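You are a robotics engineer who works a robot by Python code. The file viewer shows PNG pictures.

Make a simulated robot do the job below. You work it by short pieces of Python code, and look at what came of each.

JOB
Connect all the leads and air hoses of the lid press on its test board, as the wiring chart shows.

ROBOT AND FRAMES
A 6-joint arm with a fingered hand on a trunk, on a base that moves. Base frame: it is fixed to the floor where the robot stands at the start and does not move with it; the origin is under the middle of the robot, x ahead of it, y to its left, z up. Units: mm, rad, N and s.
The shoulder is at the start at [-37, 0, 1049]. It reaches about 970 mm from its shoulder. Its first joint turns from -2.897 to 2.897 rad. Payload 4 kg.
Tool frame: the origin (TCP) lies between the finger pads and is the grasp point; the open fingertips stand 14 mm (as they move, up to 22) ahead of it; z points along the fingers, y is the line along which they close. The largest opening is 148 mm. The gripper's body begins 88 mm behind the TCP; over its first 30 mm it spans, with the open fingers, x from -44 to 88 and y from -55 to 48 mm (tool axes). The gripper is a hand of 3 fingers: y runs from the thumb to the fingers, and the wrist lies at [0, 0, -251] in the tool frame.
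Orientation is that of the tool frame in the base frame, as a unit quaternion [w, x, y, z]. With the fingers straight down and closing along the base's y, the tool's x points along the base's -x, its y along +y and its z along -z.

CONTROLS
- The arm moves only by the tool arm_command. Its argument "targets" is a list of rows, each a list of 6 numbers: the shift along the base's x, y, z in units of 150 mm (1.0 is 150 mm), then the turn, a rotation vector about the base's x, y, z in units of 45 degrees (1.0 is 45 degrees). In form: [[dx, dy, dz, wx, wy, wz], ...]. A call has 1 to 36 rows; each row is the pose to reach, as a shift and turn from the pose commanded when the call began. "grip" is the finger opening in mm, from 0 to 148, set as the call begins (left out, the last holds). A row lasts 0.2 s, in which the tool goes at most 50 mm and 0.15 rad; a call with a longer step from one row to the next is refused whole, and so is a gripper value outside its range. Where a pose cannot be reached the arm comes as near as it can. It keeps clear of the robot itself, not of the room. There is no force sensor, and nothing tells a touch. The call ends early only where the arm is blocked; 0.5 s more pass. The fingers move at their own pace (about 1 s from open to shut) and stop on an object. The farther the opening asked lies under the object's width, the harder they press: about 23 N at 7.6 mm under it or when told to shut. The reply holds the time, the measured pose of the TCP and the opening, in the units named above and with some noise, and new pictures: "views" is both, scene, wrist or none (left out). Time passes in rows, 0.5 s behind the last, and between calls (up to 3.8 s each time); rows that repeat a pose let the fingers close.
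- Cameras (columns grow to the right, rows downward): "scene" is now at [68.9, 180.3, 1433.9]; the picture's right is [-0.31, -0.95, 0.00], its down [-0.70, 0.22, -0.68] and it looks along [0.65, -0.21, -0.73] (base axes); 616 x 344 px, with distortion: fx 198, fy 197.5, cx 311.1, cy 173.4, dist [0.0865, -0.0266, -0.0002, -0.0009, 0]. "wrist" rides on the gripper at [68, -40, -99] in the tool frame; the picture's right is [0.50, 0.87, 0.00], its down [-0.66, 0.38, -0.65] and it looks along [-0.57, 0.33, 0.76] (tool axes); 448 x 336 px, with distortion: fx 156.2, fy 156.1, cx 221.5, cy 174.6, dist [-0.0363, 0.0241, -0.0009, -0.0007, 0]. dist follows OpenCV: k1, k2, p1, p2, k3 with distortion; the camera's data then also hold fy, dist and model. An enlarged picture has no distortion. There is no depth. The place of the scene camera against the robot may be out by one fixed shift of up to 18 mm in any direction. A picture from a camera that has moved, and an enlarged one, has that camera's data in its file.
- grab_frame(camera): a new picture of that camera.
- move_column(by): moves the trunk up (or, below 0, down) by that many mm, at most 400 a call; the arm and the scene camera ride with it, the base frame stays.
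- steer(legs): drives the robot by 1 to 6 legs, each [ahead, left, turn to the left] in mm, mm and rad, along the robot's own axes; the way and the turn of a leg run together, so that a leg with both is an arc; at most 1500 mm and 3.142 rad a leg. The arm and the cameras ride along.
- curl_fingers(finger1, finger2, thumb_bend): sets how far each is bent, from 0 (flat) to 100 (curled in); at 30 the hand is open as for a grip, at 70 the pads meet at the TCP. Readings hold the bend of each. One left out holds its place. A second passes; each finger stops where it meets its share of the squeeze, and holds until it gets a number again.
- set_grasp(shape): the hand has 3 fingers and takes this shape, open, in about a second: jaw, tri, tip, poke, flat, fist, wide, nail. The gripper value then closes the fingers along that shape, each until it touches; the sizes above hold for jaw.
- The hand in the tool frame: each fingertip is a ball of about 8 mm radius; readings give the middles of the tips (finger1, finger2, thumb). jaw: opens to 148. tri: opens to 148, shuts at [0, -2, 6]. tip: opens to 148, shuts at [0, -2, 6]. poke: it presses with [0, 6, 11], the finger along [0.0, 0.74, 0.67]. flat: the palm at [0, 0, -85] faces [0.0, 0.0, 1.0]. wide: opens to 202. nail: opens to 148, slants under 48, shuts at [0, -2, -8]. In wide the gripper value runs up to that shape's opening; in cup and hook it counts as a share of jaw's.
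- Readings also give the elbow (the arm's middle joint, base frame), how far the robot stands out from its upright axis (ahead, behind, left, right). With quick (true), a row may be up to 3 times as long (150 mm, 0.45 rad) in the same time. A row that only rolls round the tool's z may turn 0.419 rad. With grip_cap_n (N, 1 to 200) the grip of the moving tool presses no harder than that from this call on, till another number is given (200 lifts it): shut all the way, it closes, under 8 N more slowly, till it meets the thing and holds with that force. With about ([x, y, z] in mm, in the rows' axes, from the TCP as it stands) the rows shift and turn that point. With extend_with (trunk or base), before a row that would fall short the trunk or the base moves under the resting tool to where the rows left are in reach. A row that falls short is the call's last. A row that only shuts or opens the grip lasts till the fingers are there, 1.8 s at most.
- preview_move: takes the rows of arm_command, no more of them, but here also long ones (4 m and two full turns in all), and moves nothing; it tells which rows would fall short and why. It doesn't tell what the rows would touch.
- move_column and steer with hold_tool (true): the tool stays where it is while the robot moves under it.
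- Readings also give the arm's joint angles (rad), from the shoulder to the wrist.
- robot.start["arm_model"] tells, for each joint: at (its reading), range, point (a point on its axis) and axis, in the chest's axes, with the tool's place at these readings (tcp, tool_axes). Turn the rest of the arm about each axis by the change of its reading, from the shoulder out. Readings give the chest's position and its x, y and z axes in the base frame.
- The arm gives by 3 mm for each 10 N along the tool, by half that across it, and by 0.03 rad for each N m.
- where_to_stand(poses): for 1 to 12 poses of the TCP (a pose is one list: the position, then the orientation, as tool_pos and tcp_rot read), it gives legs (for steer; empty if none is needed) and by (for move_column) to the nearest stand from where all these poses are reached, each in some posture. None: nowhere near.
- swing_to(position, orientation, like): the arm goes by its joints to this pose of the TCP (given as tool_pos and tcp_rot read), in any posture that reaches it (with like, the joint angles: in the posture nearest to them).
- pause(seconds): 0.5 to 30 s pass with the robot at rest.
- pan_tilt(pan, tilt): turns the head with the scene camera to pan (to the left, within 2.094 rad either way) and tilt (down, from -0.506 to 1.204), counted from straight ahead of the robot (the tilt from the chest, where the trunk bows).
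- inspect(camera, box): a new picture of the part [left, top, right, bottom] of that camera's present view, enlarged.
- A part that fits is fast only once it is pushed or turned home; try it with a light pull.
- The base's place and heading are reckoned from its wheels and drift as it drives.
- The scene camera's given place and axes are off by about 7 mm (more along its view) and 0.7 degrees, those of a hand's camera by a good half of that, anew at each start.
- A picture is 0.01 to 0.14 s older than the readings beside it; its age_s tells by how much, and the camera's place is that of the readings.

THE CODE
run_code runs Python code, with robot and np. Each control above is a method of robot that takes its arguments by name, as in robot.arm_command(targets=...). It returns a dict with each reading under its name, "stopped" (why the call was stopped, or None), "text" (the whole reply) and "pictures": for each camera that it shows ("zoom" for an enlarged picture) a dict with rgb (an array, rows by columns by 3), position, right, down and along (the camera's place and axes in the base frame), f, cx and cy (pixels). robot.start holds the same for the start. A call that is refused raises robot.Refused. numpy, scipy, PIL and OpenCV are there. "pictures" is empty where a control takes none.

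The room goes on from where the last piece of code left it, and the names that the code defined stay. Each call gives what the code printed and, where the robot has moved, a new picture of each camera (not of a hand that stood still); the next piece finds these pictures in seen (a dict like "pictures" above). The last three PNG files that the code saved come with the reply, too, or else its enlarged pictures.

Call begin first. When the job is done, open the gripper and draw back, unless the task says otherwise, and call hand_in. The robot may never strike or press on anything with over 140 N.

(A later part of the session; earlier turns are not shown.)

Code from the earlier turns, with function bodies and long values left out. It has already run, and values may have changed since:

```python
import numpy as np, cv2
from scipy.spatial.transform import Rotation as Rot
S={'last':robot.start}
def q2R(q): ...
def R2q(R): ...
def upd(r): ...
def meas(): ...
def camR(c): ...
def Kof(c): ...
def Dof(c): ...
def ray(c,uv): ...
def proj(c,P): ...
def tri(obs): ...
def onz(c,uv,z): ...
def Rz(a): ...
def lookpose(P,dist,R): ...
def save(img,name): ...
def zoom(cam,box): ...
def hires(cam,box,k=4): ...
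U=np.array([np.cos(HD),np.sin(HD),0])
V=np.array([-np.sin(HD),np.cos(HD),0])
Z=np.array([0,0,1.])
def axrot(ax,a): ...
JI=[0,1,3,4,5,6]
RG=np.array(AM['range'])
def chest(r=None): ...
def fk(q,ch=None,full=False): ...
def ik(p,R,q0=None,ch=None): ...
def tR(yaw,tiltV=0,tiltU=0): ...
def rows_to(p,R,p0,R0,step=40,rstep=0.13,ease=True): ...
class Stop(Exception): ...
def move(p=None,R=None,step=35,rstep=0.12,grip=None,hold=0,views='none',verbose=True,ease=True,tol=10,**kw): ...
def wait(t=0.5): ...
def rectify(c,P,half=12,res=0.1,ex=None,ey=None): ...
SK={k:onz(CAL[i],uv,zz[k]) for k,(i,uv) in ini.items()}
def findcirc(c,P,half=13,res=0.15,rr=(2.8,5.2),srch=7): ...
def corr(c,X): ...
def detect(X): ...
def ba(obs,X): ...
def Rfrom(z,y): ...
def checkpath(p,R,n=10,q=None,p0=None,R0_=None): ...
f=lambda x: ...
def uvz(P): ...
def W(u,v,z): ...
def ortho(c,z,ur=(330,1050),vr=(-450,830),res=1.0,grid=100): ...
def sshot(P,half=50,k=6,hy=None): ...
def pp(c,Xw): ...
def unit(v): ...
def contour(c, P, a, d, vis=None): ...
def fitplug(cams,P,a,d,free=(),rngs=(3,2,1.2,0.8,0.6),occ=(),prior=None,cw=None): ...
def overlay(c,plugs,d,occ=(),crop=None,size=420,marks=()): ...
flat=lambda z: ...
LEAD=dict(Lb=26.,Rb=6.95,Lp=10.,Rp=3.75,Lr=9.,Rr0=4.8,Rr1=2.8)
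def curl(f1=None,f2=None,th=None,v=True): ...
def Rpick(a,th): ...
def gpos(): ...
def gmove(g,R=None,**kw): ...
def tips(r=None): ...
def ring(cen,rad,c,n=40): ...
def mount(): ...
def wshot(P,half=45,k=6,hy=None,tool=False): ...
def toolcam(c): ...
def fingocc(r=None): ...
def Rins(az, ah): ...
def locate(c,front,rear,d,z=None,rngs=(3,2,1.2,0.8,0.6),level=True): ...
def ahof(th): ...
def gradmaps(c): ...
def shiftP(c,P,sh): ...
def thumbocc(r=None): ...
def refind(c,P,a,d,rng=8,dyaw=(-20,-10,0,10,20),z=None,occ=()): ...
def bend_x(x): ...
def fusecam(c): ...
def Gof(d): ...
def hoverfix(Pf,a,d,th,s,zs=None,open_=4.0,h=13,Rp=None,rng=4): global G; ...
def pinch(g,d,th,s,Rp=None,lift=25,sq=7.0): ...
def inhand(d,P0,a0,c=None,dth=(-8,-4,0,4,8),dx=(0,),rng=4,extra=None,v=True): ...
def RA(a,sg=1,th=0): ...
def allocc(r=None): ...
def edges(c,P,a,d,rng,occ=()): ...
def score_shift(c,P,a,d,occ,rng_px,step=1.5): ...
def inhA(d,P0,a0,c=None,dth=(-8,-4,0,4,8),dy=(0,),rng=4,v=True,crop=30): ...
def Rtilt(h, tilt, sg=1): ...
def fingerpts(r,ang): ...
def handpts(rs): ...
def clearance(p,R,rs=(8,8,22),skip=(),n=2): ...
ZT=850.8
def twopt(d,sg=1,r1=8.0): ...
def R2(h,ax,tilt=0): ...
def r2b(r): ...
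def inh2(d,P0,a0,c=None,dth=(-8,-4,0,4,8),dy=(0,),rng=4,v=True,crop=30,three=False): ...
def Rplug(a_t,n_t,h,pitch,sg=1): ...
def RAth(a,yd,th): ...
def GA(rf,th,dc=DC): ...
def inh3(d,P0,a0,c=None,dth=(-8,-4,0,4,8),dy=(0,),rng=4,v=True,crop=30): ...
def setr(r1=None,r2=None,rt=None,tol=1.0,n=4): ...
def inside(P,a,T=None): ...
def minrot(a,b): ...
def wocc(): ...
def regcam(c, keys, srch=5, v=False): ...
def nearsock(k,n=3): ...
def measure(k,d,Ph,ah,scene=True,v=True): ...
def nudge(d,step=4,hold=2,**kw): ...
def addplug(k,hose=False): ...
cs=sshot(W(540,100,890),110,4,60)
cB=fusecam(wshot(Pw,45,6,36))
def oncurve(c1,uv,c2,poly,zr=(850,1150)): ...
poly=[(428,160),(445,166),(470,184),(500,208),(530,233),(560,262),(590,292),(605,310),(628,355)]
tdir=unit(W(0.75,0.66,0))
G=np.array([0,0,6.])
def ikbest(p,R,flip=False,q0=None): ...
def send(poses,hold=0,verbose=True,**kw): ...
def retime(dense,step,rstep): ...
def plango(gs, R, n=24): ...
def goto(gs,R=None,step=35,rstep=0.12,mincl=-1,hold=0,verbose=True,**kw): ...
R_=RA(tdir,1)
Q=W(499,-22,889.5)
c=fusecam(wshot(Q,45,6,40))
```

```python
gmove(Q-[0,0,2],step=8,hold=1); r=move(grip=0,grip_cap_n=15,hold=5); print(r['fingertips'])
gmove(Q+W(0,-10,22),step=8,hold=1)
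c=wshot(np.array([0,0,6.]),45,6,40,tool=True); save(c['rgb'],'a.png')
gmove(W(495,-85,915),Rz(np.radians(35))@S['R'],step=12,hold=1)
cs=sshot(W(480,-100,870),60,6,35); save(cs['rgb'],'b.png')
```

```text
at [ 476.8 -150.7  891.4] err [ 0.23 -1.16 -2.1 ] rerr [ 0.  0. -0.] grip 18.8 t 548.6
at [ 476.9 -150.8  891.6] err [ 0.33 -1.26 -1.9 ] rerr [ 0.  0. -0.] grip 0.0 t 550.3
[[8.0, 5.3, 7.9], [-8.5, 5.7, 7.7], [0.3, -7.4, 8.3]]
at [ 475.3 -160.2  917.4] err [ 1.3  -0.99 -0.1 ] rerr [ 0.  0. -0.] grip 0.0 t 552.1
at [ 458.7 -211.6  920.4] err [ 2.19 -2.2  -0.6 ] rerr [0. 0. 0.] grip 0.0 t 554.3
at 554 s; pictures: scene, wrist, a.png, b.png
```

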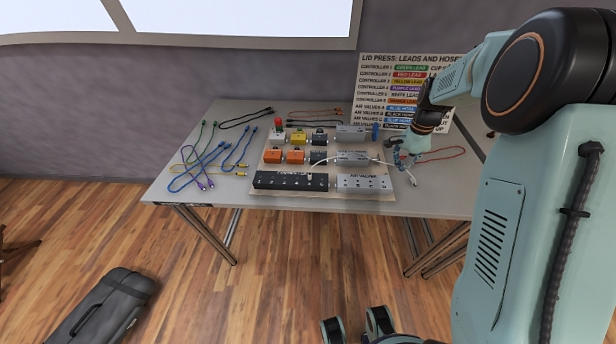

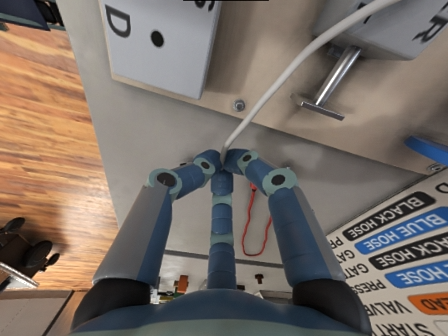

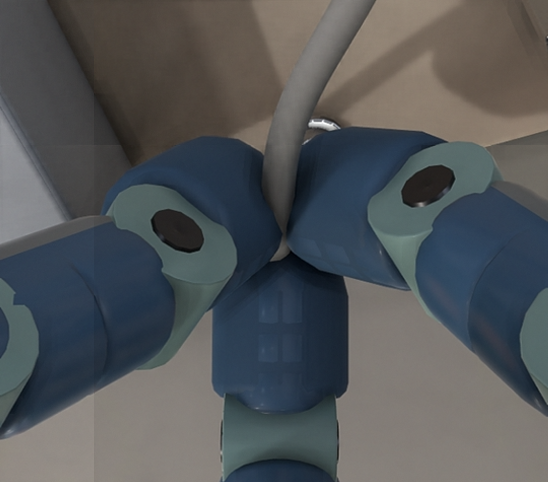

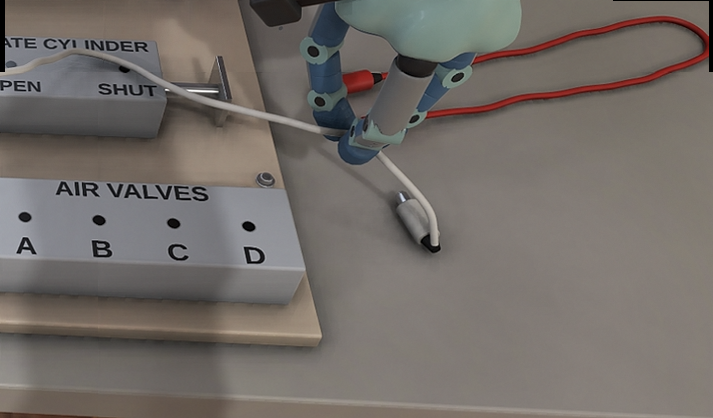

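```python
gmove(W(490,-105,972),step=12,hold=3)
cs=sshot(W(470,-120,900),50,6,35); im0=cs['rgb']
gmove(W(490,-105,950),step=8); gmove(W(492,-85,925),step=8); gmove(W(495,-72,892),step=8,hold=2)
cs=sshot(W(470,-120,900),50,6,35); save(np.hstack([im0,cs['rgb']]),'b.png')
```

```text
at [ 448.4 -229.4  976.7] err [ 1.86 -1.96 -1.3 ] rerr [0. 0. 0.] grip 0.0 t 556.8
at [ 446.  -227.1  954.5] err [-0.54  0.34 -1.5 ] rerr [0.   0.01 0.  ] grip 0.0 t 558.3
at [ 452.8 -209.4  931.2] err [-0.81 -0.77  0.2 ] rerr [0.   0.01 0.  ] grip 0.0 t 560.4
at [ 460.7 -198.4  896.9] err [ 0.85 -1.57 -1.1 ] rerr [0.   0.01 0.  ] grip 0.0 t 562.5
at 563 s; pictures: scene, wrist, b.png
```

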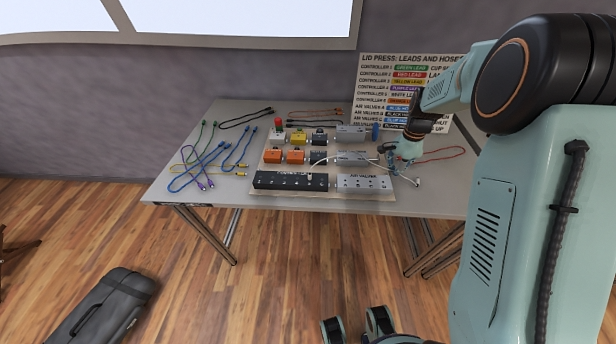

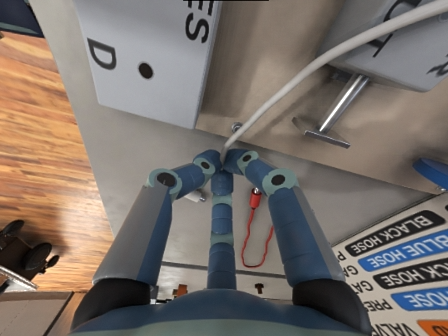

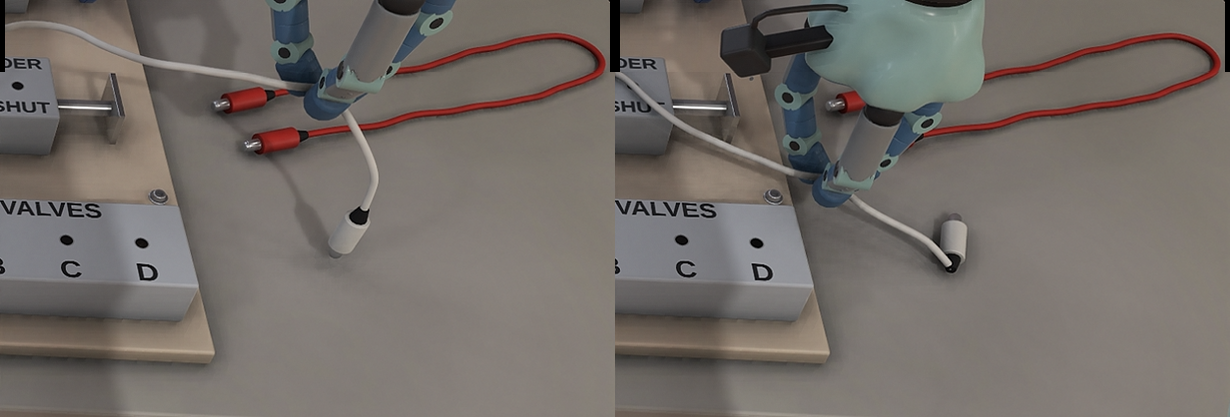

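```python
gmove(W(487,-74,884),step=5); move(grip=30,hold=4); gmove(gpos()+[0,0,70],step=15); gmove(W(470,-190,990),step=25,hold=1)
cs=sshot(W(470,-100,880),50,6,35); save(cs['rgb'],'b.png')
```

```text
at [ 453.1 -196.   888.4] err [ 1.49  0.71 -1.6 ] rerr [0.   0.01 0.  ] grip 0.0 t 564.2
at [ 453.1 -196.3  888.9] err [ 1.49  0.41 -1.1 ] rerr [0.   0.01 0.  ] grip 30.4 t 565.9
at [ 452.  -198.2  959.3] err [ 0.39 -1.49 -0.7 ] rerr [0. 0. 0.] grip 30.4 t 567.9
at [ 406.2 -305.6  996.2] err [ 0.84 -1.16  0.2 ] rerr [0. 0. 0.] grip 30.4 t 569.9
at 570 s; pictures: scene, wrist, b.png
```

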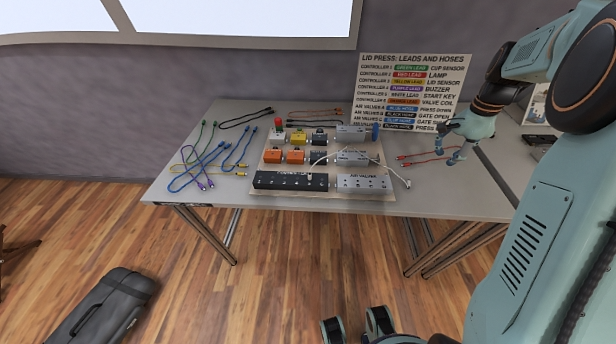

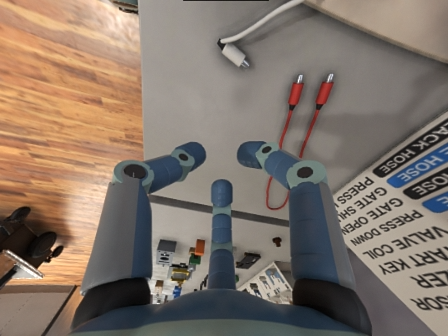

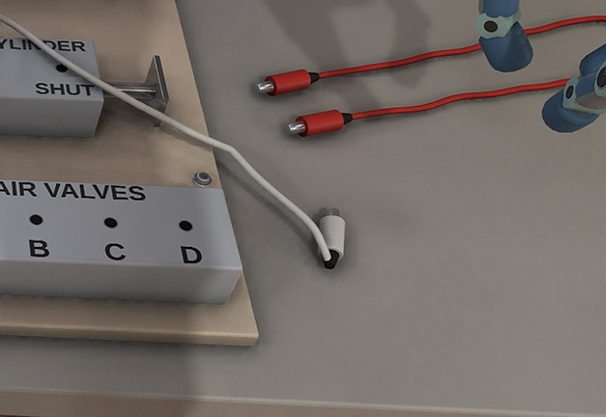

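```python
def setr(r1=None,r2=None,rt=None,tol=0.9,n=4,v=False):
    want=[r1,r2,rt]; off=np.zeros(3)
    for i in range(n):
        T0=np.array(S['last']['fingertips']); g0=np.hypot(T0[:,0],T0[:,1])
        r=curl(*[None if w is None else r2b(w+o) for w,o in zip(want,off)],v=False)
        T=np.array(r['fingertips']); got=np.hypot(T[:,0],T[:,1])
        bad=[j for j in range(3) if want[j] is not None and abs(got[j]-want[j])>(tol if j<2 else 1.5)]
        if not bad: break
        for j in bad:
            if abs(got[j]-g0[j])<2.5: off[j]+=np.clip(want[j]-got[j],-2.5,2.5)*0.9
    print('setr',want,'->',got,'calls',i+1); return got
def dcof(d): return d['Rb']+5.95
def pickA_hover(Pf,a,d,sg,s=-14.0,rf=9.5,zs=None,h=20,gap=(2.0,4.0),level=True,rng=5):
    global G
    S['sg']=sg; zs=ZT if zs is None else zs
    G=np.array([0,0.5*rf-dcof(d),6.]); R_=RA(a,sg); g=Pf+s*a; g[2]=zs+8.0
    rt=-G[1]+dcof(d)+sum(gap)
    T=np.array(S['last']['fingertips']); got=np.hypot(T[:,0],T[:,1])
    if np.abs(got-[rf,rf,rt]).max()>1.2: setr(rf,rf,rt)
    if gpos()[2]>g[2]+75 or np.linalg.norm((gpos()-g)[:2])>20: goto([np.r_[g[:2],max(gpos()[2],g[2]+70)],g+[0,0,60]],R_,verbose=False)
    gmove(g+R_[:,1]*gap[0]+[0,0,h],R_,step=18,hold=2,verbose=False)
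    c=fusecam(wshot(Pf-8*a,45,6,40))
    P,a1=refind(c,Pf,a,d,rng=rng,dyaw=(-10,-5,0,5,10),occ=wocc(),z=zs+d['Rb']-0.3)
    pm,Rm=meas(); mid=(pm+c['position']-Rm@mount()['position'])/2+Rm@G
    e=P+s*a1-(mid-R_[:,1]*gap[0]); e[2]=0; print('hover corr',uvz(e),'zerr %.1f'%(mid[2]-gpos()[2]),'clear',clearance(g-R_@G,R_,(rf,rf,rt),skip=('table',)))
    S['pk']=dict(g=g+e,a=a1,d=d,s=s,gap=gap,rf=rf)
    return overlay(c,[(P,a1)],d,wocc(),crop=35)
def pickA_close(lift=14,cap=10):
    k=S['pk']; g=k['g']; R_=RA(k['a'],S['sg']); yd=R_[:,1]; d=k['d']
    gmove(np.r_[(g+yd*k['gap'][0])[:2],gpos()[2]],R_,step=10,verbose=False,grip_cap_n=cap)
    gmove(g+yd*k['gap'][0]+[0,0,3],step=7,verbose=False)
    r=gmove(g+yd*0.5,step=2,hold=1,verbose=False); print('down',r['fingertips'],meas()[0]-S['p'])
    curl(th=76,v=False); r=wait(0.5); print('shut',r['fingertips'])
    r=gmove(g+[0,0,lift],step=5,hold=1,verbose=False)
    T=np.array(r['fingertips']); ah=np.array([S['sg'],0,0.]); Ph=(T[0]+T[1])/4+T[2]/2+[0,0,2]-k['s']*ah
    return inh3(d,Ph,ah,dy=(-6,0,6),rng=5)
Pf,a=locate(cs,(333,220),(332,251),LEAD)
im0=pickA_hover(Pf,a,LEAD,1,rng=7); save(im0,'a.png')
```

```text
plug [ 479.56 -122.16  857.35] [ 0.96 -0.28 -0.  ] [(70, 38)]
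setr [9.5, 9.5, np.float64(27.05)] -> [ 7.69 10.51 27.6 ] calls 4
plug [ 476.24 -122.86  857.45] [ 0.96 -0.28  0.  ] [(73, 70)] score 7.3
hover corr [-4.98  0.39  0.  ] zerr -0.4 clear [(22.9, 'valves', 'f3'), (26.6, 'board', 'f3')]
at 579 s; pictures: scene, wrist, a.png
```

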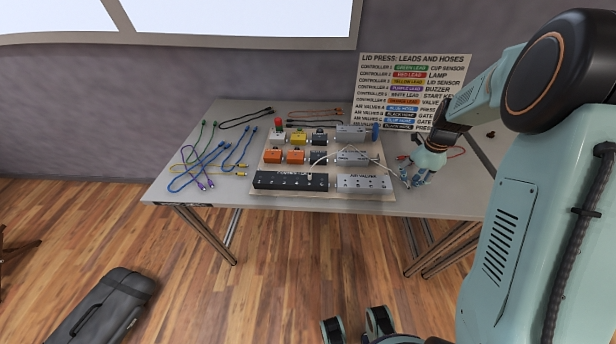

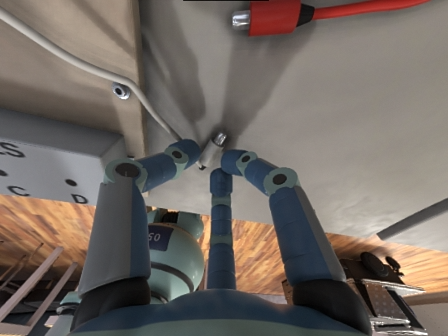

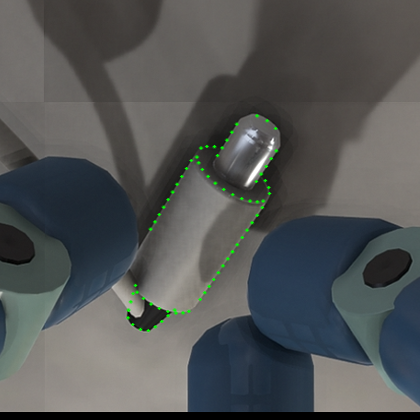

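```python
def presetA(rf,rt):
    T=np.array(S['last']['fingertips'])
    move(grip=max(14,2*rf-15+8),hold=1,verbose=False,grip_cap_n=200); r=move(grip=2*rf-15,hold=3,verbose=False)
    setr(None,None,rt); print(S['last']['fingertips'])
k=S['pk']; g=k['g']; a=k['a']; R_=RA(a,1); yd=R_[:,1]
gmove(g+yd*2+[0,0,45],R_,verbose=False); presetA(9.5,27)
gmove(g+yd*2+a*12+[0,0,22],step=15,verbose=False); gmove(g+yd*2+a*12+[0,0,3],step=6,verbose=False); gmove(g+yd*2+[0,0,3],step=4,hold=2)
c=fusecam(wshot(g,45,6,40)); P,a1=refind(c,g+14*a,a,LEAD,rng=6,dyaw=(-10,-5,0,5,10),occ=wocc(),z=857.5)
save(overlay(c,[(P,a1)],LEAD,wocc(),crop=35),'a.png'); print(uvz(P-14*a1-g))
```

```text
setr [None, None, 27] -> [ 9.98 10.87 28.3 ] calls 3
[[8.7, 4.9, 5.4], [-9.9, 4.5, 6.1], [-0.5, -28.3, 5.8]]
at [ 411.5 -240.9  866.8] err [ 1.41  0.17 -1.  ] rerr [ 0.01 -0.    0.01] grip 18.9 t 590.5
plug [ 465.41 -118.77  857.5 ] [ 0.93 -0.36  0.  ] [(64, 56)] score 6.7
[-8.8  4.1 -1.3]
at 591 s; pictures: scene, wrist, a.png
```

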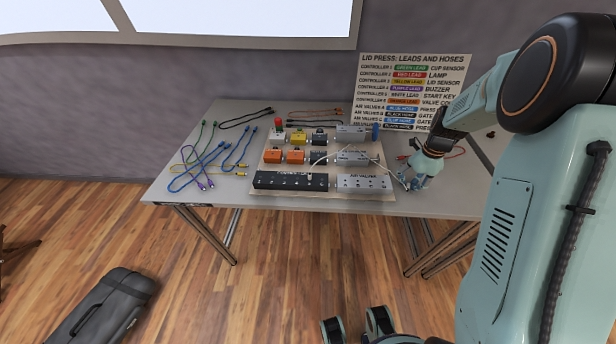

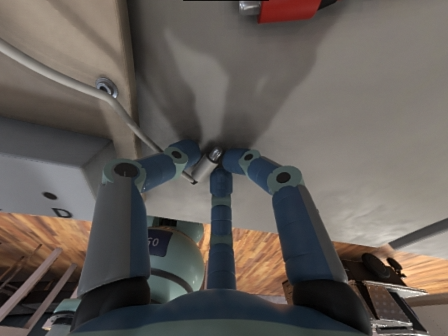

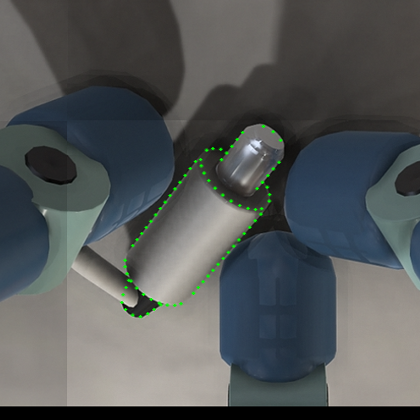

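```python
Rr=P-35*a1; g0=gpos(); R0_=S['R'].copy(); poses=[]
for t in np.linspace(0,-55,12)[1:]:
    Q_=Rz(np.radians(t)); gg=Rr+Q_@(g0-Rr-a1*6*min(1,t/-40)); gg[2]=g0[2]; poses.append((gg-Q_@R0_@G,Q_@R0_))
send(poses,hold=2)
a2=Rz(np.radians(-48))@a1
c=fusecam(wshot(gpos(),45,6,40)); P,a1=refind(c,Rr+35*a2,a2,LEAD,rng=9,dyaw=(-15,-10,-5,0,5,10,15),occ=wocc(),z=857.5)
save(overlay(c,[(P,a1)],LEAD,wocc(),crop=35),'a.png'); print(S['R'].T@(P-14*a1-gpos()),S['R'].T@a1)
```

```text
at [ 436.15 -130.88  861.8 ] err [-0.01 -0.68  0.  ] grip 18.9 q [0.55 0.38 0.   1.88 0.14 0.73 2.44]
plug [ 443.97 -134.51  857.5 ] [ 0.36 -0.93  0.  ] [(58, 51)] score 6.6
[-8.06 -5.7   4.3 ] [ 1.   -0.04 -0.  ]
at 593 s; pictures: scene, wrist, a.png
```

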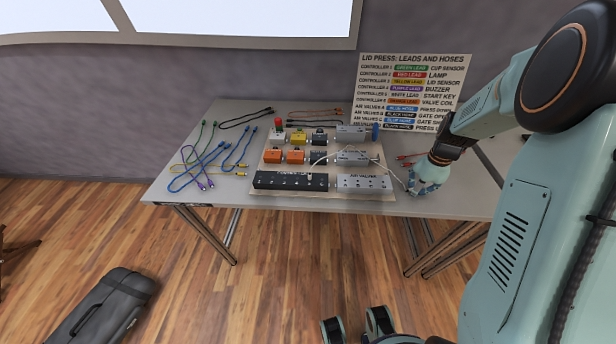

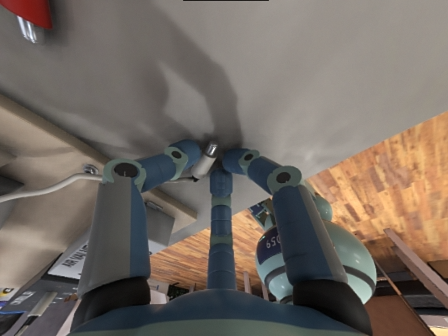

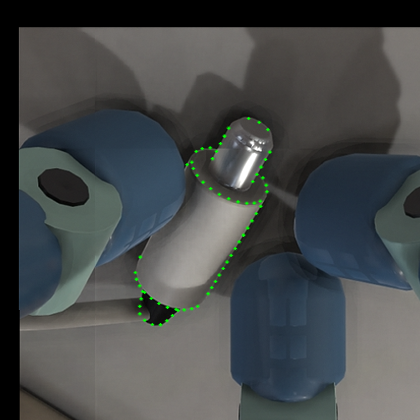

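```python
g=P-14*a1; g[2]=ZT+8; R_=RA(a1,1); yd=R_[:,1]
gmove(g+yd*2.5+[0,0,3],R_,step=4,hold=2,verbose=False)
c=fusecam(wshot(gpos(),45,6,40)); P,a1=refind(c,P,a1,LEAD,rng=5,dyaw=(-10,-5,0,5,10),occ=wocc(),z=857.5)
g=P-14*a1; g[2]=ZT+8; S['pk'].update(g=g,a=a1)
Ph,ah,im0,_=pickA_close(); save(im0,'a.png'); print(inside(Ph,ah))
```

```text
plug [ 444.45 -134.25  857.5 ] [ 0.36 -0.93  0.  ] [(54, 46)] score 6.9
down [[7.9, 5.0, 6.1], [-9.5, 4.5, 5.7], [-0.5, -28.3, 5.8]] [ 0.07 -1.02 -0.1 ]
shut [[9.4, 6.0, 5.5], [-9.5, 5.2, 5.8], [-0.6, -19.7, 9.0]]
P [12.11 -5.19 10.3 ] a [ 1.   -0.01 -0.01] th -0.8 s [ -3.28 -22.36 -11.99] perp [-3.24 -4.5  -0.76] D [12.77 13.09 12.55] [(42, 38)] sc 5.2
[12.52 -2.    2.62]
at 600 s; pictures: scene, wrist, a.png
```

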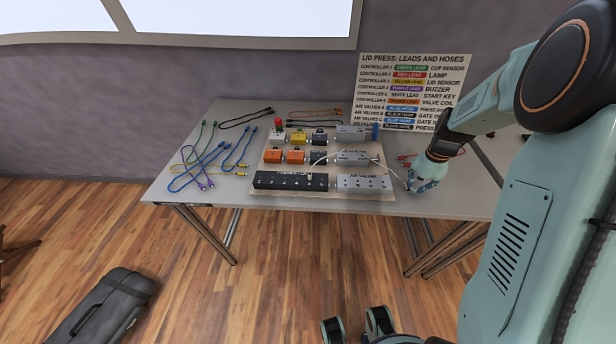

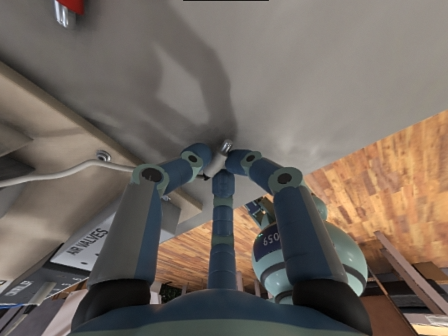

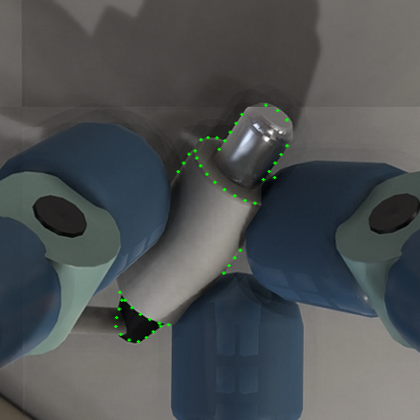

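```python
def ridge_frame(h,o,rho,sg):
    r=np.radians(rho); e=-(np.cos(r)*Z+np.sin(r)*o); y=np.cross(e,sg*h); return e,y
def ridge_R(h,e,th):
    t=np.radians(th); sg=S['sg']; z=np.sin(t)*h+np.cos(t)*e; x=sg*(np.cos(t)*h-np.sin(t)*e); return np.array([x,np.cross(z,x),z]).T
def ridge_check(E,h,o,rho,phi,d,ths=(0,25,52),rs=(10,10,19)):
    e,y=ridge_frame(h,o,rho,S['sg']); C=E+(d['Rb']-0.3)*(np.cos(np.radians(phi))*Z+np.sin(np.radians(phi))*o); q=None; out=[]
    for th in ths:
        R_=ridge_R(h,e,th); p=C-R_@np.array([0,-4.5,10-4*th/52])
        q,e_,m=ikbest(p,R_) if q is None else ik(p,R_,q); out.append((th,np.round(q,2),round(e_,3),round(m,2),clearance(p,R_,rs,n=2)))
    return C,e,y,out
E=W(410.5,-5,899.6); h=-V; o=-U
C,e,y,out=ridge_check(E,h,o,35,45,LEAD); print(uvz(y))
for x in out: print(x)
```

```text
[-0.82  0.   -0.57]
(0, array([0.26, 0.01, 0.  , 2.51, 2.94, 0.17, 0.23]), np.float64(0.0), np.float64(-0.07), [(7.0, 'valves', 'f1'), (30.7, 'board', 'f1')])
(25, array([-0.1 ,  0.13,  0.  ,  2.42,  4.69,  0.63, -1.19]), np.float64(0.0), np.float64(-1.83), [(3.5, 'valves', 'f2'), (26.0, 'board', 'f2')])
(52, array([-0.28,  0.42,  0.  ,  2.17,  5.  ,  1.17, -1.25]), np.float64(0.0), np.float64(-2.14), [(0.6, 'valves', 'f2'), (14.7, 'board', 'f2')])
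at 600 s; pictures: none, as the robot has not moved
```

```python
EDGES={'valvesR':(W(441,-42.4,899.6),-V),'valvesF':(W(410.5,-5,899.6),-U),'valvesB':(W(468,-8,899.6),U),'ctrlL':(W(441,423,899.6),V),'ctrlF':(W(411.5,380,899.6),-U),
       'lidL':(W(564,415.7,894.5),V),'lampL':(W(676,415.3,894.5),V),'pressB':(W(730,75,922),U),'pressL':(W(703,134,922),V),'pressF':(W(676,75,922),-U),'gateF':(W(537,75,900.3),-U)}
def ridge_options(d,names=None,thmax=52,rs=(10,10,19)):
    res=[]; q0=np.array(S['last']['joint angles'])
    for nm,(E,o) in EDGES.items():
        if names and nm not in names: continue
        for hs in (1,-1):
            h=hs*np.cross(Z,o); y0=np.cross(-Z,S['sg']*h); thumbtop=y0@o>0; rho,phi=(35,45) if thumbtop else (55,40)
            e,y=ridge_frame(h,o,rho,S['sg']); C=E+(d['Rb']-0.3)*(np.cos(np.radians(phi))*Z+np.sin(np.radians(phi))*o)
            Rv=RA(h,S['sg']); q,e_,m=ikbest(C+40*Z-Rv@G,Rv); dj7=q[6]-q0[6]; worst=m if e_<2e-3 else -9; j6=9; cl=(99,)
            seq=[(ridge_R(h,ridge_frame(h,o,rho*t,1)[0],0),C+(1-t)*40*Z,0) for t in (0.33,0.66,1)]+[(ridge_R(h,e,th),C,th) for th in np.linspace(0,thmax,6)[1:]]
            for R_,c_,th in seq:
                p=c_-R_@np.array([0,-4.5,10-4*th/52]); q,e_,m=ik(p,R_,q); worst=min(worst,m if e_<2e-3 else -9); j6=min(j6,abs(q[5]))
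                for x in clearance(p,R_,rs,n=3):
                    if not(x[2][0]=='f' and x[0]>-1.5 and nm.startswith(x[1])): cl=min(cl,x)
            res.append((nm,hs,thumbtop,rho,phi,round(worst,2),round(j6,2),round(dj7,2),cl,uvz(h)[:2].round(0)))
    for r_ in res:
        if r_[5]>0.02 and r_[8][0]>0: print(r_)
    return res
_=ridge_options(LEAD)
```

```text
('valvesR', 1, np.True_, 35, 45, np.float64(0.08), np.float64(0.85), np.float64(-1.02), (17.2, 'board', 'f2'), array([ 1., -0.]))
('valvesB', 1, np.True_, 35, 45, np.float64(0.24), np.float64(1.23), np.float64(-2.47), (16.3, 'board', 'f2'), array([-0.,  1.]))
('ctrlF', 1, np.True_, 35, 45, np.float64(0.18), np.float64(0.66), np.float64(-4.77), (14.7, 'board', 'f2'), array([ 0., -1.]))
at 600 s; pictures: none, as the robot has not moved
```

```python
def ridge_approach(nm,hs,d,Ph,ah,gap=6,shift=0):
    global G
    E,o=EDGES[nm]; h=hs*np.cross(Z,o); E=E+shift*h; thumbtop=np.cross(-Z,S['sg']*h)@o>0; rho,phi=(35,45) if thumbtop else (55,40)
    e,y=ridge_frame(h,o,rho,S['sg']); nrm=np.cos(np.radians(phi))*Z+np.sin(np.radians(phi))*o; C=E+(d['Rb']-0.3)*nrm
    T=np.array(S['last']['fingertips']); G=Ph+((T[2]-Ph)@ah)*ah
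    S['rg']=dict(E=E,o=o,h=h,e=e,y=y,C=C,nrm=nrm,d=d,rho=rho)
    Rv=RA(h,S['sg']); up=C+nrm*12+28*Z
    goto([np.r_[gpos()[:2],max(gpos()[2],up[2])],up+o*15],Rv,step=25,rstep=0.13,verbose=False)
    R_=ridge_R(h,e,0); gmove(C+nrm*20,R_,step=15,rstep=0.1,verbose=False); r=gmove(C+nrm*gap,step=6,hold=2)
    return ridge_look(Ph,ah)
def ridge_look(Ph,ah,dth=(-8,-4,0,4,8),dy=(-5,0,5),rng=4):
    k=S['rg']; d=k['d']; c=wshot(Ph-8*ah,45,6,45,tool=True); Ph,ah,_,_=inh3(d,Ph,ah,c=c,dth=dth,dy=dy,rng=rng)
    cw=fusecam(c); m=mount(); Rt=camR(cw)@camR(m).T; pt=cw['position']-Rt@m['position']; P=pt+Rt@Ph; a=Rt@ah
    q=P+((k['C']-P)@k['h'])/(a@k['h'])*a-k['C']; print('   axis vs seat: along normal %.1f, across %.1f; axis err n %.1f deg, across %.1f deg'%(q@k['nrm'],q@np.cross(k['h'],k['nrm']),np.degrees(a@k['nrm']),np.degrees(a@np.cross(k['h'],k['nrm']))),'inside',inside(Ph,ah),S['last']['fingertips'])
    k['q']=q
    line=k['E']+np.outer(np.linspace(-40,40,41),k['h'])
    return Ph,ah,overlay(cw,[(P,a)],d,[(pt+Rt@o_,r_) for o_,r_ in allocc()],crop=36,marks=[line])
Ph,ah,im0=ridge_approach('valvesR',1,LEAD,Ph,ah); save(im0,'a.png')
cs=sshot(gpos(),40,6); save(cs['rgb'],'b.png')
```

```text
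at [ 411.9 -172.7  913.7] err [ 1.65  0.08 -0.5 ] rerr [ 0. -0. -0.] grip 11.8 t 607.2
P [12.01 -4.99 10.69] a [ 1.   -0.   -0.01] th -0.8 s [ -3.1  -22.18 -11.97] perp [-3.63 -4.9  -1.16] D [12.71 13.17 12.7 ] [(43, 40)] sc 5.7
   axis vs seat: along normal 4.7, across 0.6; axis err n 0.9 deg, across -0.4 deg inside [12.03 -2.41  3.03] [[8.9, 7.2, 7.1], [-10.2, 7.3, 6.1], [0.0, -17.6, 9.7]]
at 607 s; pictures: scene, wrist, a.png, b.png
```

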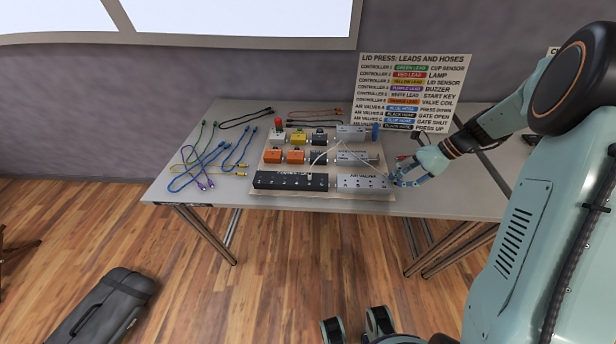

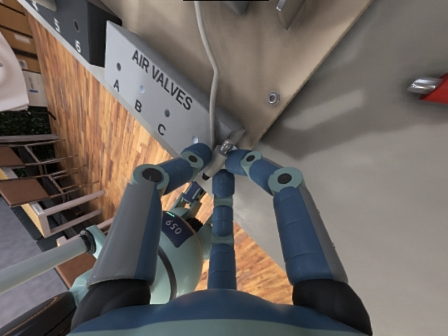

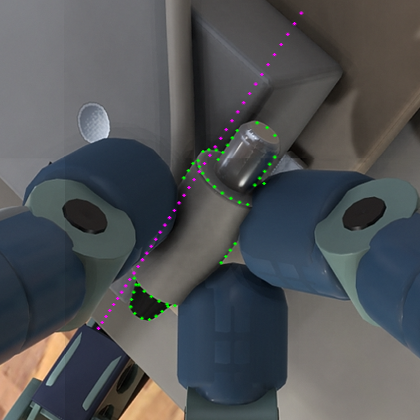

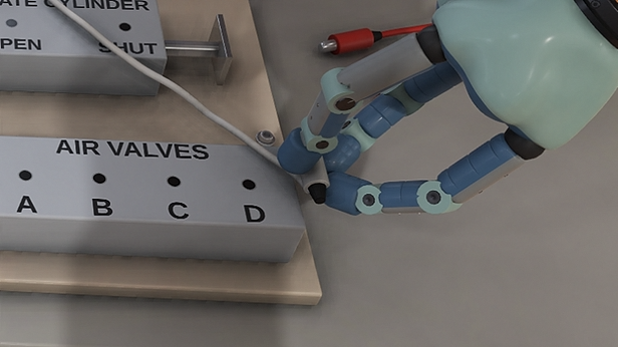

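```python
def ridge_roll(th0,th1,Ph,ah,cap=5,over=1.0,thmax=52):
    global G
    k=S['rg']
    if th0==0:
        k['Cc']=gpos()-k['q']; k['G0']=G.copy(); T=np.array(S['last']['fingertips']); k['zf']=(T[0,2]+T[1,2])/2
        gmove(k['Cc'],step=2.5,hold=1,verbose=False,grip_cap_n=cap)
    poses=[]
    for th in np.linspace(th0,th1,int(abs(th1-th0)/4)+2)[1:]:
        t=min(1,th/35); R_=ridge_R(k['h'],k['e'],th)
        Gt=k['G0']*(1-t)+t*np.array([0,k['G0'][1]+1.5*min(1,th/thmax),k['zf']]); c_=k['Cc']+k['e']*over*t
        poses.append((c_-R_@Gt,R_))
    G=Gt; send(poses,hold=2,verbose=False)
    sg=S['sg']; a0=np.array([sg*np.cos(np.radians(th1)),0,np.sin(np.radians(th1))]); s=(k['G0']-k.get('P0',Ph))@k.get('a0',ah)
    if th0==0: k['P0'],k['a0']=Ph.copy(),ah.copy()
    return ridge_look(G-s*a0,a0,dth=(-15,-10,-5,0,5),dy=(-6,0,6,12),rng=5)
Ph,ah,im0=ridge_roll(0,26,Ph,ah); ims=[im0]
if S['score']>3: Ph,ah,im1=ridge_roll(26,52,Ph,ah); ims.append(im1)
save(np.hstack(ims),'a.png')
```

```text
P [10.68 -4.09 14.95] a [0.9  0.08 0.42] th 24.9 s [ -4.03 -19.44 -13.09] perp [-6.37  0.35 -0.53] D [13.27 12.14 13.25] [(48, 47)] sc 5.9
   axis vs seat: along normal -0.9, across 0.5; axis err n 2.1 deg, across 4.1 deg inside [12.08  3.54 -0.08] [[8.9, 7.2, 7.1], [-7.9, 6.5, 6.7], [0.0, -18.3, 9.4]]
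P [ 9.59 -1.91 15.64] a [0.73 0.17 0.67] th 42.6 s [ -4.09 -18.91 -12.14] perp [-7.07  6.01  3.31] D [11.81 13.95 14.08] [(43, 39)] sc 5.1
   axis vs seat: along normal -0.7, across -0.2; axis err n 11.0 deg, across 7.9 deg inside [10.85  2.58  4.69] [[10.2, 6.7, 6.6], [-9.8, 7.2, 6.0], [0.3, -17.5, 11.6]]
at 612 s; pictures: scene, wrist, a.png
```

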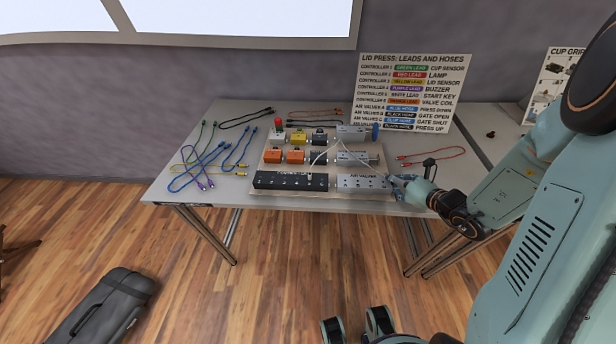

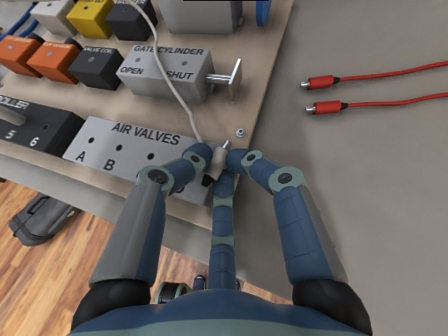

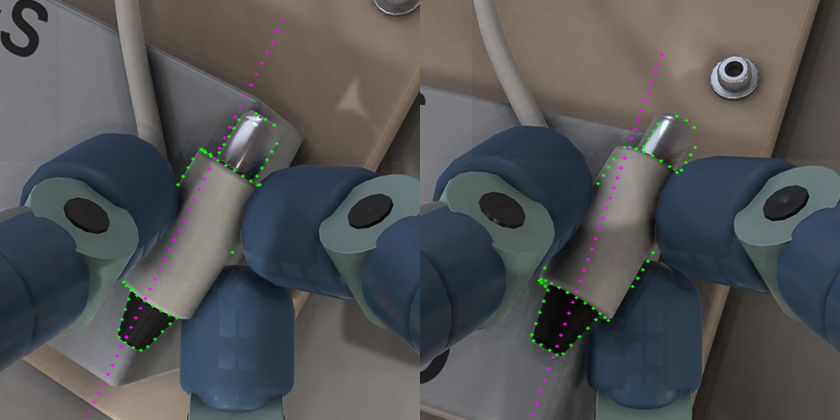

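```python
k=S['rg']
r=gmove(gpos()+k['nrm']*12+8*Z,step=4,hold=1,grip_cap_n=8); print(r['fingertips'])
Ph,ah,im0,_=inh3(LEAD,Ph,ah,dth=(-8,-4,0,4,8,12),dy=(-8,0,8),rng=4); print(inside(Ph,ah)); save(im0,'a.png')
```

```text
at [ 407.3 -171.8  920.3] err [ 1.78 -1.01 -2.25] rerr [-0. -0.  0.] grip 11.5 t 614.3
[[10.2, 6.7, 6.6], [-9.8, 7.2, 6.0], [0.3, -17.5, 11.6]]
P [ 9.15 -1.69 16.17] a [0.74 0.16 0.65] th 41.4 s [ -4.17 -19.31 -12.01] perp [-7.88  4.89  2.42] D [12.07 12.99 14.32] [(45, 40)] sc 4.8
[10.66  3.5   3.74]
at 614 s; pictures: scene, wrist, a.png
```

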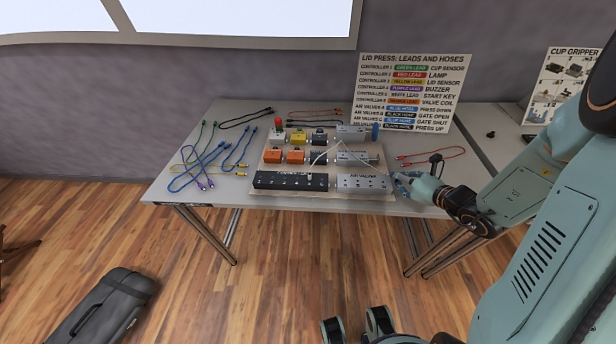

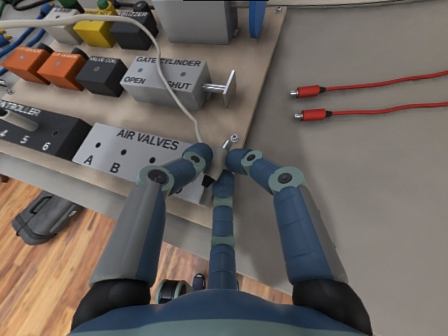

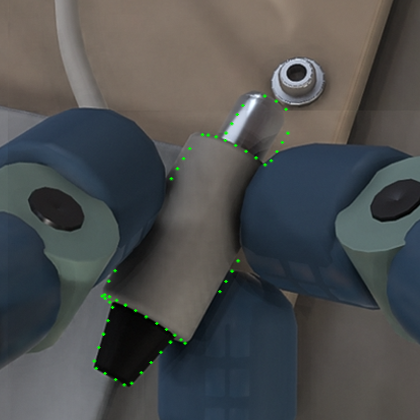

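```python
goto([W(441,-60,945)],RA(U,1),step=20,rstep=0.12)
goto([W(441,-75,945)],RA(W(0.45,-0.9,0),1),step=20,rstep=0.12,hold=1)
Ph,ah,im0,_=inh3(LEAD,Ph,ah,dth=(-8,-4,0,4,8,12),dy=(-8,0,8),rng=4); print(inside(Ph,ah),S['last']['fingertips']); save(im0,'a.png')
cs=sshot(gpos(),40,6); save(cs['rgb'],'b.png')
```

```text
at [441. -60. 945.] err [ 1.17 -0.79 -1.9 ] grip 10.8 q [0.41 0.24 0.   1.81 0.09 0.93 1.38]
at [441. -75. 945.] err [ 0.71 -0.52 -0.3 ] grip 10.8 q [0.43 0.23 0.   1.82 0.09 0.92 2.45]
P [ 9.02 -2.74 16.32] a [0.73 0.12 0.67] th 42.3 s [ -5.35 -19.52 -11.33] perp [-6.26  5.03  2.37] D [11.93 13.36 13.7 ] [(48, 45)] sc 6.1
[11.18  2.39  3.74] [[8.4, 6.7, 7.3], [-9.8, 7.2, 6.0], [0.3, -17.5, 11.6]]
at 620 s; pictures: scene, wrist, a.png, b.png
```

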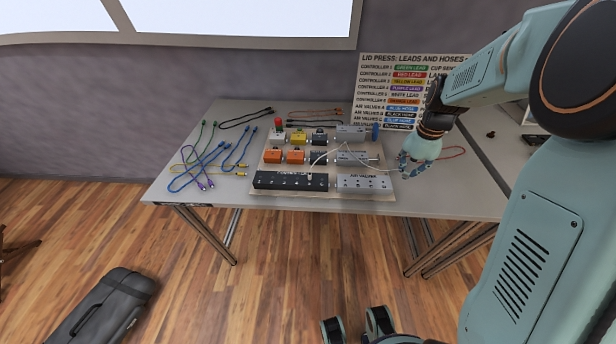

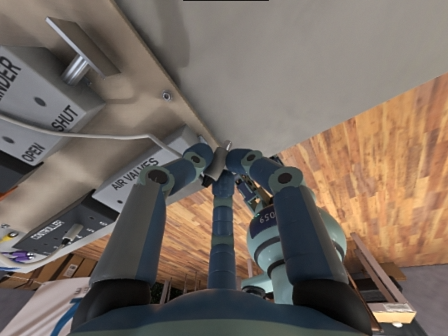

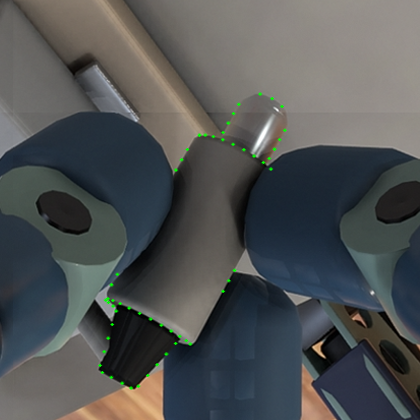

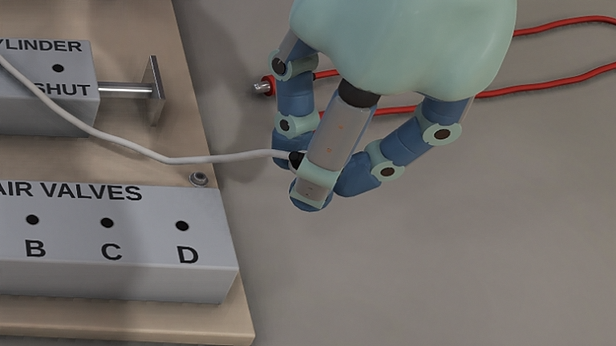

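```python
def catch_approach(E,o,d,Ph,ah,tilt=25):
    global G
    h=-o; T=np.array(S['last']['fingertips']); mid=(T[0]+T[1])/4+T[2]/2; G=Ph+((mid-Ph)@ah)*ah; s=(G-Ph)@ah
    R_=Rtilt(h,tilt,S['sg']); tip=R_@(Ph+d['Lp']*ah-G); low=max(-(R_@(t-G))[2] for t in T)+8
    hz=max(low+2.5,-s+2.0); eng=-tip[2]-hz
    g0=E+o*(tip@h+d['Rp']+3)+hz*Z-np.cross(Z,h)*(tip@np.cross(Z,h))*0
    print('catch: s %.1f height %.1f tip depth %.1f'%(s,hz,eng),clearance(g0-R_@G,R_,np.hypot(T[:,0],T[:,1])))
    S['ck']=dict(E=E,o=o,h=h,hz=hz,tilt=tilt,d=d,s=s)
    goto([np.r_[gpos()[:2],max(gpos()[2],g0[2]+25)],g0+o*4+25*Z],R_,step=25,rstep=0.13,verbose=False); gmove(g0,step=8,hold=1,verbose=False)
def catch_do(over=2.0,cap=5,endtilt=-4):
    k=S['ck']; d=k['d']; g1=k['E']+k['o']*(d['Rp']-over)+k['hz']*Z
    gmove(g1,step=2.5,verbose=False,grip_cap_n=cap)
    gmove(g1+0.5*Z,Rtilt(k['h'],endtilt,S['sg']),rstep=0.07,hold=1,verbose=False); print(S['last']['fingertips'])
    a0=np.array([0.1*S['sg'],0,1]); a0=unit(a0); T=np.array(S['last']['fingertips']); c0=np.array([0,G[1],G[2]])
    return inh3(d,c0-k['s']*a0,a0,dth=(-15,-10,-5,0,5),dy=(-6,0,6),rng=5)
catch_approach(W(410.5,-22,899.6),-U,LEAD,Ph,ah)
Ph,ah,im0,_=catch_do(); print(inside(Ph,ah)); save(im0,'a.png')
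```

```text
catch: s -11.9 height 13.9 tip depth 6.2 [(5.6, 'valves', 'f1'), (40.4, 'board', 'f1')]
[[8.9, 6.2, 7.1], [-12.5, 7.0, 7.9], [-0.3, -14.4, 11.0]]
P [-2.68 -1.71 25.54] a [0.03 0.01 1.  ] th 88.1 s [-17.95 -17.84 -14.61] perp [-12.17   9.24  -2.85] D [14.64 12.85 12.83] [(31, 26)] sc 3.9
[8.58 7.75 3.66]
at 629 s; pictures: scene, wrist, a.png
```

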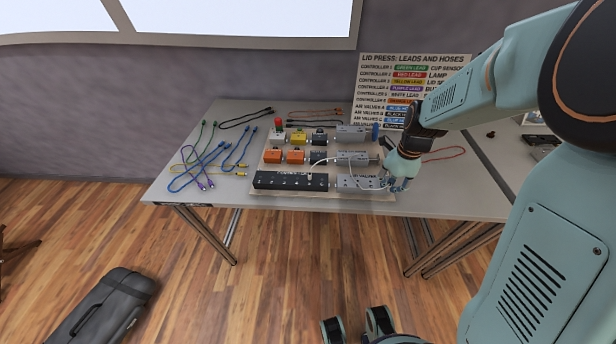

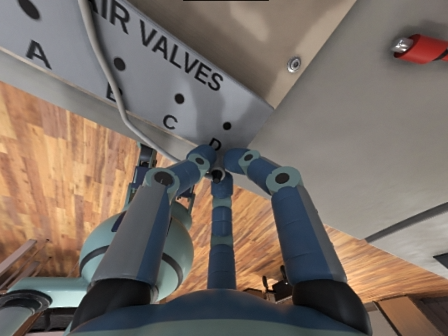

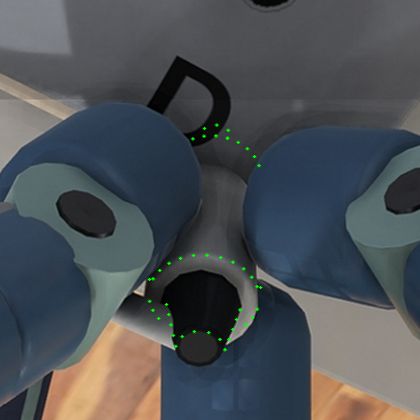

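```python
gmove(gpos()+W(-7,0,0),step=3,verbose=False); r=gmove(gpos()+W(0,0,25),RA(U,1),step=8,hold=1); print(r['fingertips'])
Ph,ah,im0,_=inh3(LEAD,Ph,ah,dth=(-10,-5,0,5),dy=(-6,0,6),rng=4); print(inside(Ph,ah))
r=move(grip_cap_n=200,hold=1); curl(th=76); wait(0.5); print(S['last']['fingertips'])
Ph,ah,im1,_=inh3(LEAD,Ph,ah,dth=(-10,-5,0,5),dy=(-6,0,6),rng=4); print(inside(Ph,ah))
save(np.hstack([im0,im1]),'a.png')
```

```text
at [ 381.8 -129.   947.1] err [ 0.57 -0.5  -0.27] rerr [ 0. -0.  0.] grip 4.6 t 631.8
[[8.9, 6.2, 7.1], [-12.6, 7.5, 7.6], [-0.1, -12.4, 9.5]]
P [-4.07 -0.69 22.16] a [-0.01  0.02  1.  ] th 90.3 s [-15.   -14.36 -12.89] perp [-12.89   8.61  -3.9 ] D [14.74 12.07 12.12] [(39, 34)] sc 4.0
[7.92 8.5  2.8 ]
at [ 381.9 -129.   947. ] err [ 0.67 -0.5  -0.37] rerr [ 0.   -0.    0.01] grip 4.0 t 632.3
curl None None 76 -> [68.0, 63.0, 70.0] [[8.9, 6.2, 7.1], [-15.5, 9.2, 10.4], [0.2, -9.0, 5.2]] 1.6 None
[[8.9, 6.2, 7.1], [-15.5, 9.2, 10.4], [0.2, -9.0, 5.2]]
P [-1.61 -0.21 20.88] a [ 0.29 -0.15  0.94] th 73.0 s [-10.96 -15.36 -12.96] perp [-14.08  10.22  -6.32] D [14.87 12.47 12.6 ] [(46, 41)] sc 5.3
[ 6.13 10.49  2.7 ]
at 634 s; pictures: scene, wrist, a.png
```

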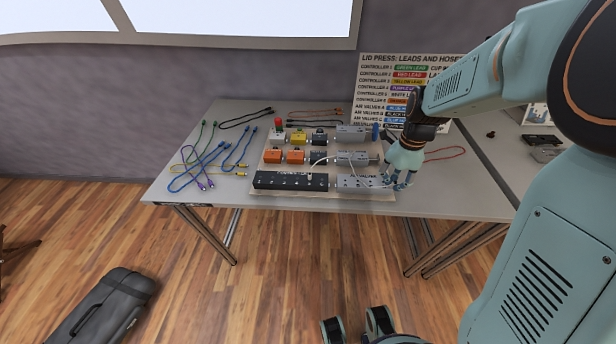

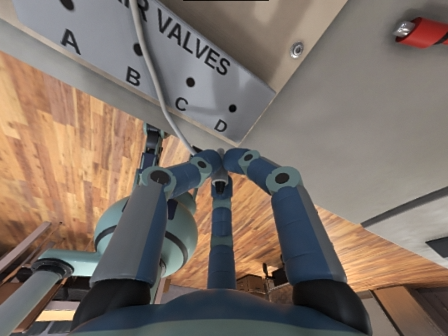

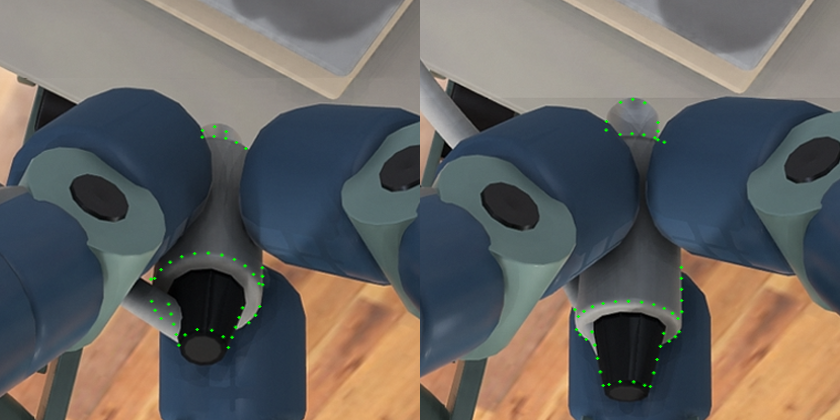

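```python
curl(f1=70.3); wait(0.5); print(S['last']['fingertips'])
Ph,ah,im0,_=inh3(LEAD,Ph,ah,dth=(-10,-5,0,5,10),dy=(-6,0,6),rng=4); print(inside(Ph,ah)); save(im0,'a.png')
def ins_options(k,d,Ph,ah,yaws=range(-180,180,30)):
    Ri=minrot(S['R']@ah,-Z)@S['R']; T=np.array(S['last']['fingertips']); rs=np.hypot(T[:,0],T[:,1])+4; q0=np.array(S['last']['joint angles'])
    for y in yaws:
        R_=Rz(np.radians(y))@Ri; p=SK[k]-R_@Ph; q,e,m=ikbest(p,R_); q2,e2,m2=ik(p+[0,0,70],R_,q)
        if e<2e-3 and m>0.03: print(y,'margin %.2f %.2f'%(m,m2 if e2<2e-3 else -9),'j',np.round(q[[3,4,5,6]],2),'dj7 %.1f'%(q[6]-q0[6]),[x for x in clearance(p,R_,rs,n=4) if not(x[2][0]=='f' and x[1] in (k,'ctrl','valves','gate','press') and x[0]>0)][:2],'thumb dir',uvz(-R_[:,1])[:2].round(1))
    return Ri
Ri=ins_options('key',LEAD,Ph,ah)
```

```text
curl 70.3 None None -> [70.0, 62.0, 70.0] [[7.0, 3.5, 5.5], [-18.0, 8.3, 9.7], [0.2, -9.0, 5.2]] 0.0 None
[[7.0, 3.5, 5.5], [-18.0, 8.3, 9.7], [0.2, -9.0, 5.2]]
P [-2.   -0.56 21.12] a [ 0.34 -0.15  0.93] th 70.2 s [-12.12 -17.3  -12.83] perp [-13.76  11.18  -7.47] D [13.95 12.87 12.84] [(41, 35)] sc 4.9
[ 4.49 11.32  2.76]
-180 margin 0.86 0.74 j [ 0.89 -0.03  0.87 -1.16] dj7 -2.6 [(13.8, 'button', 'f2'), (30.6, 'buzz', 'f3')] thumb dir [ 0. -1.]
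150 margin 0.72 0.56 j [ 0.75 -0.29  1.02 -0.46] dj7 -1.9 [(11.7, 'button', 'f2'), (33.9, 'board', 'f1')] thumb dir [-0.5 -0.9]
at 635 s; pictures: scene, wrist, a.png
```

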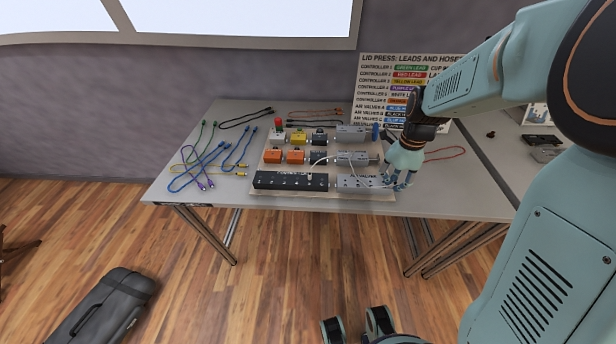

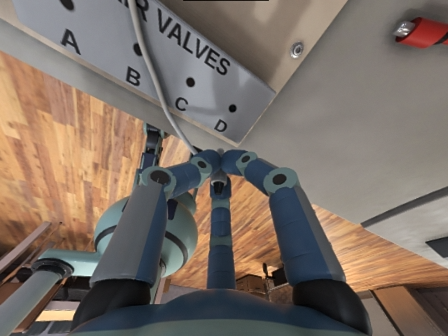

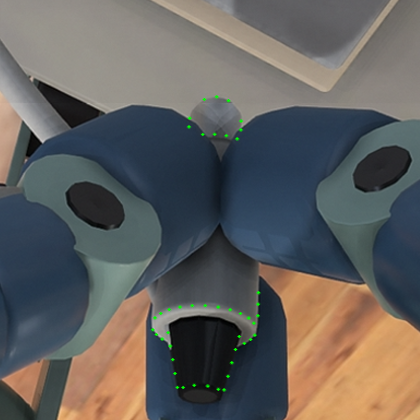

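```python
gmove(gpos()+[0,0,40],step=15)
for by in [-60,-60]:
    r=upd(robot.move_column(by=by,hold_tool=True)); print(r['stopped'],r['chest position'],r['chest axes'][2],r['trunk travel left (down, up)'],meas()[0]-S['p'],r['stands out'],r['joint angles'],fk(r['joint angles'],full=True)[2][1])
```

```text
at [ 381.2 -129.   987.7] err [-0.03 -0.5   0.33] rerr [ 0.   -0.    0.01] grip 0.0 t 636.6
None [-67.5, 0.1, 998.2] [0.1993, 0.0, 0.9799] [-140.0, 177.0] [-1.93 -1.2   1.33] [484.0, 316.0, 348.0, 260.0] [0.349, 0.002, 0.0, 1.824, 0.079, 1.127, 1.45] [-38.1    0.1  992.22]
None [-57.5, 0.3, 936.1] [0.2238, 0.0, 0.9746] [-80.0, 237.0] [-2.23 -1.    1.33] [484.0, 317.0, 348.0, 260.0] [0.379, -0.084, 0.0, 1.716, 0.089, 1.299, 1.433] [-28.26   0.3  929.39]
at 640 s; pictures: scene, wrist
```

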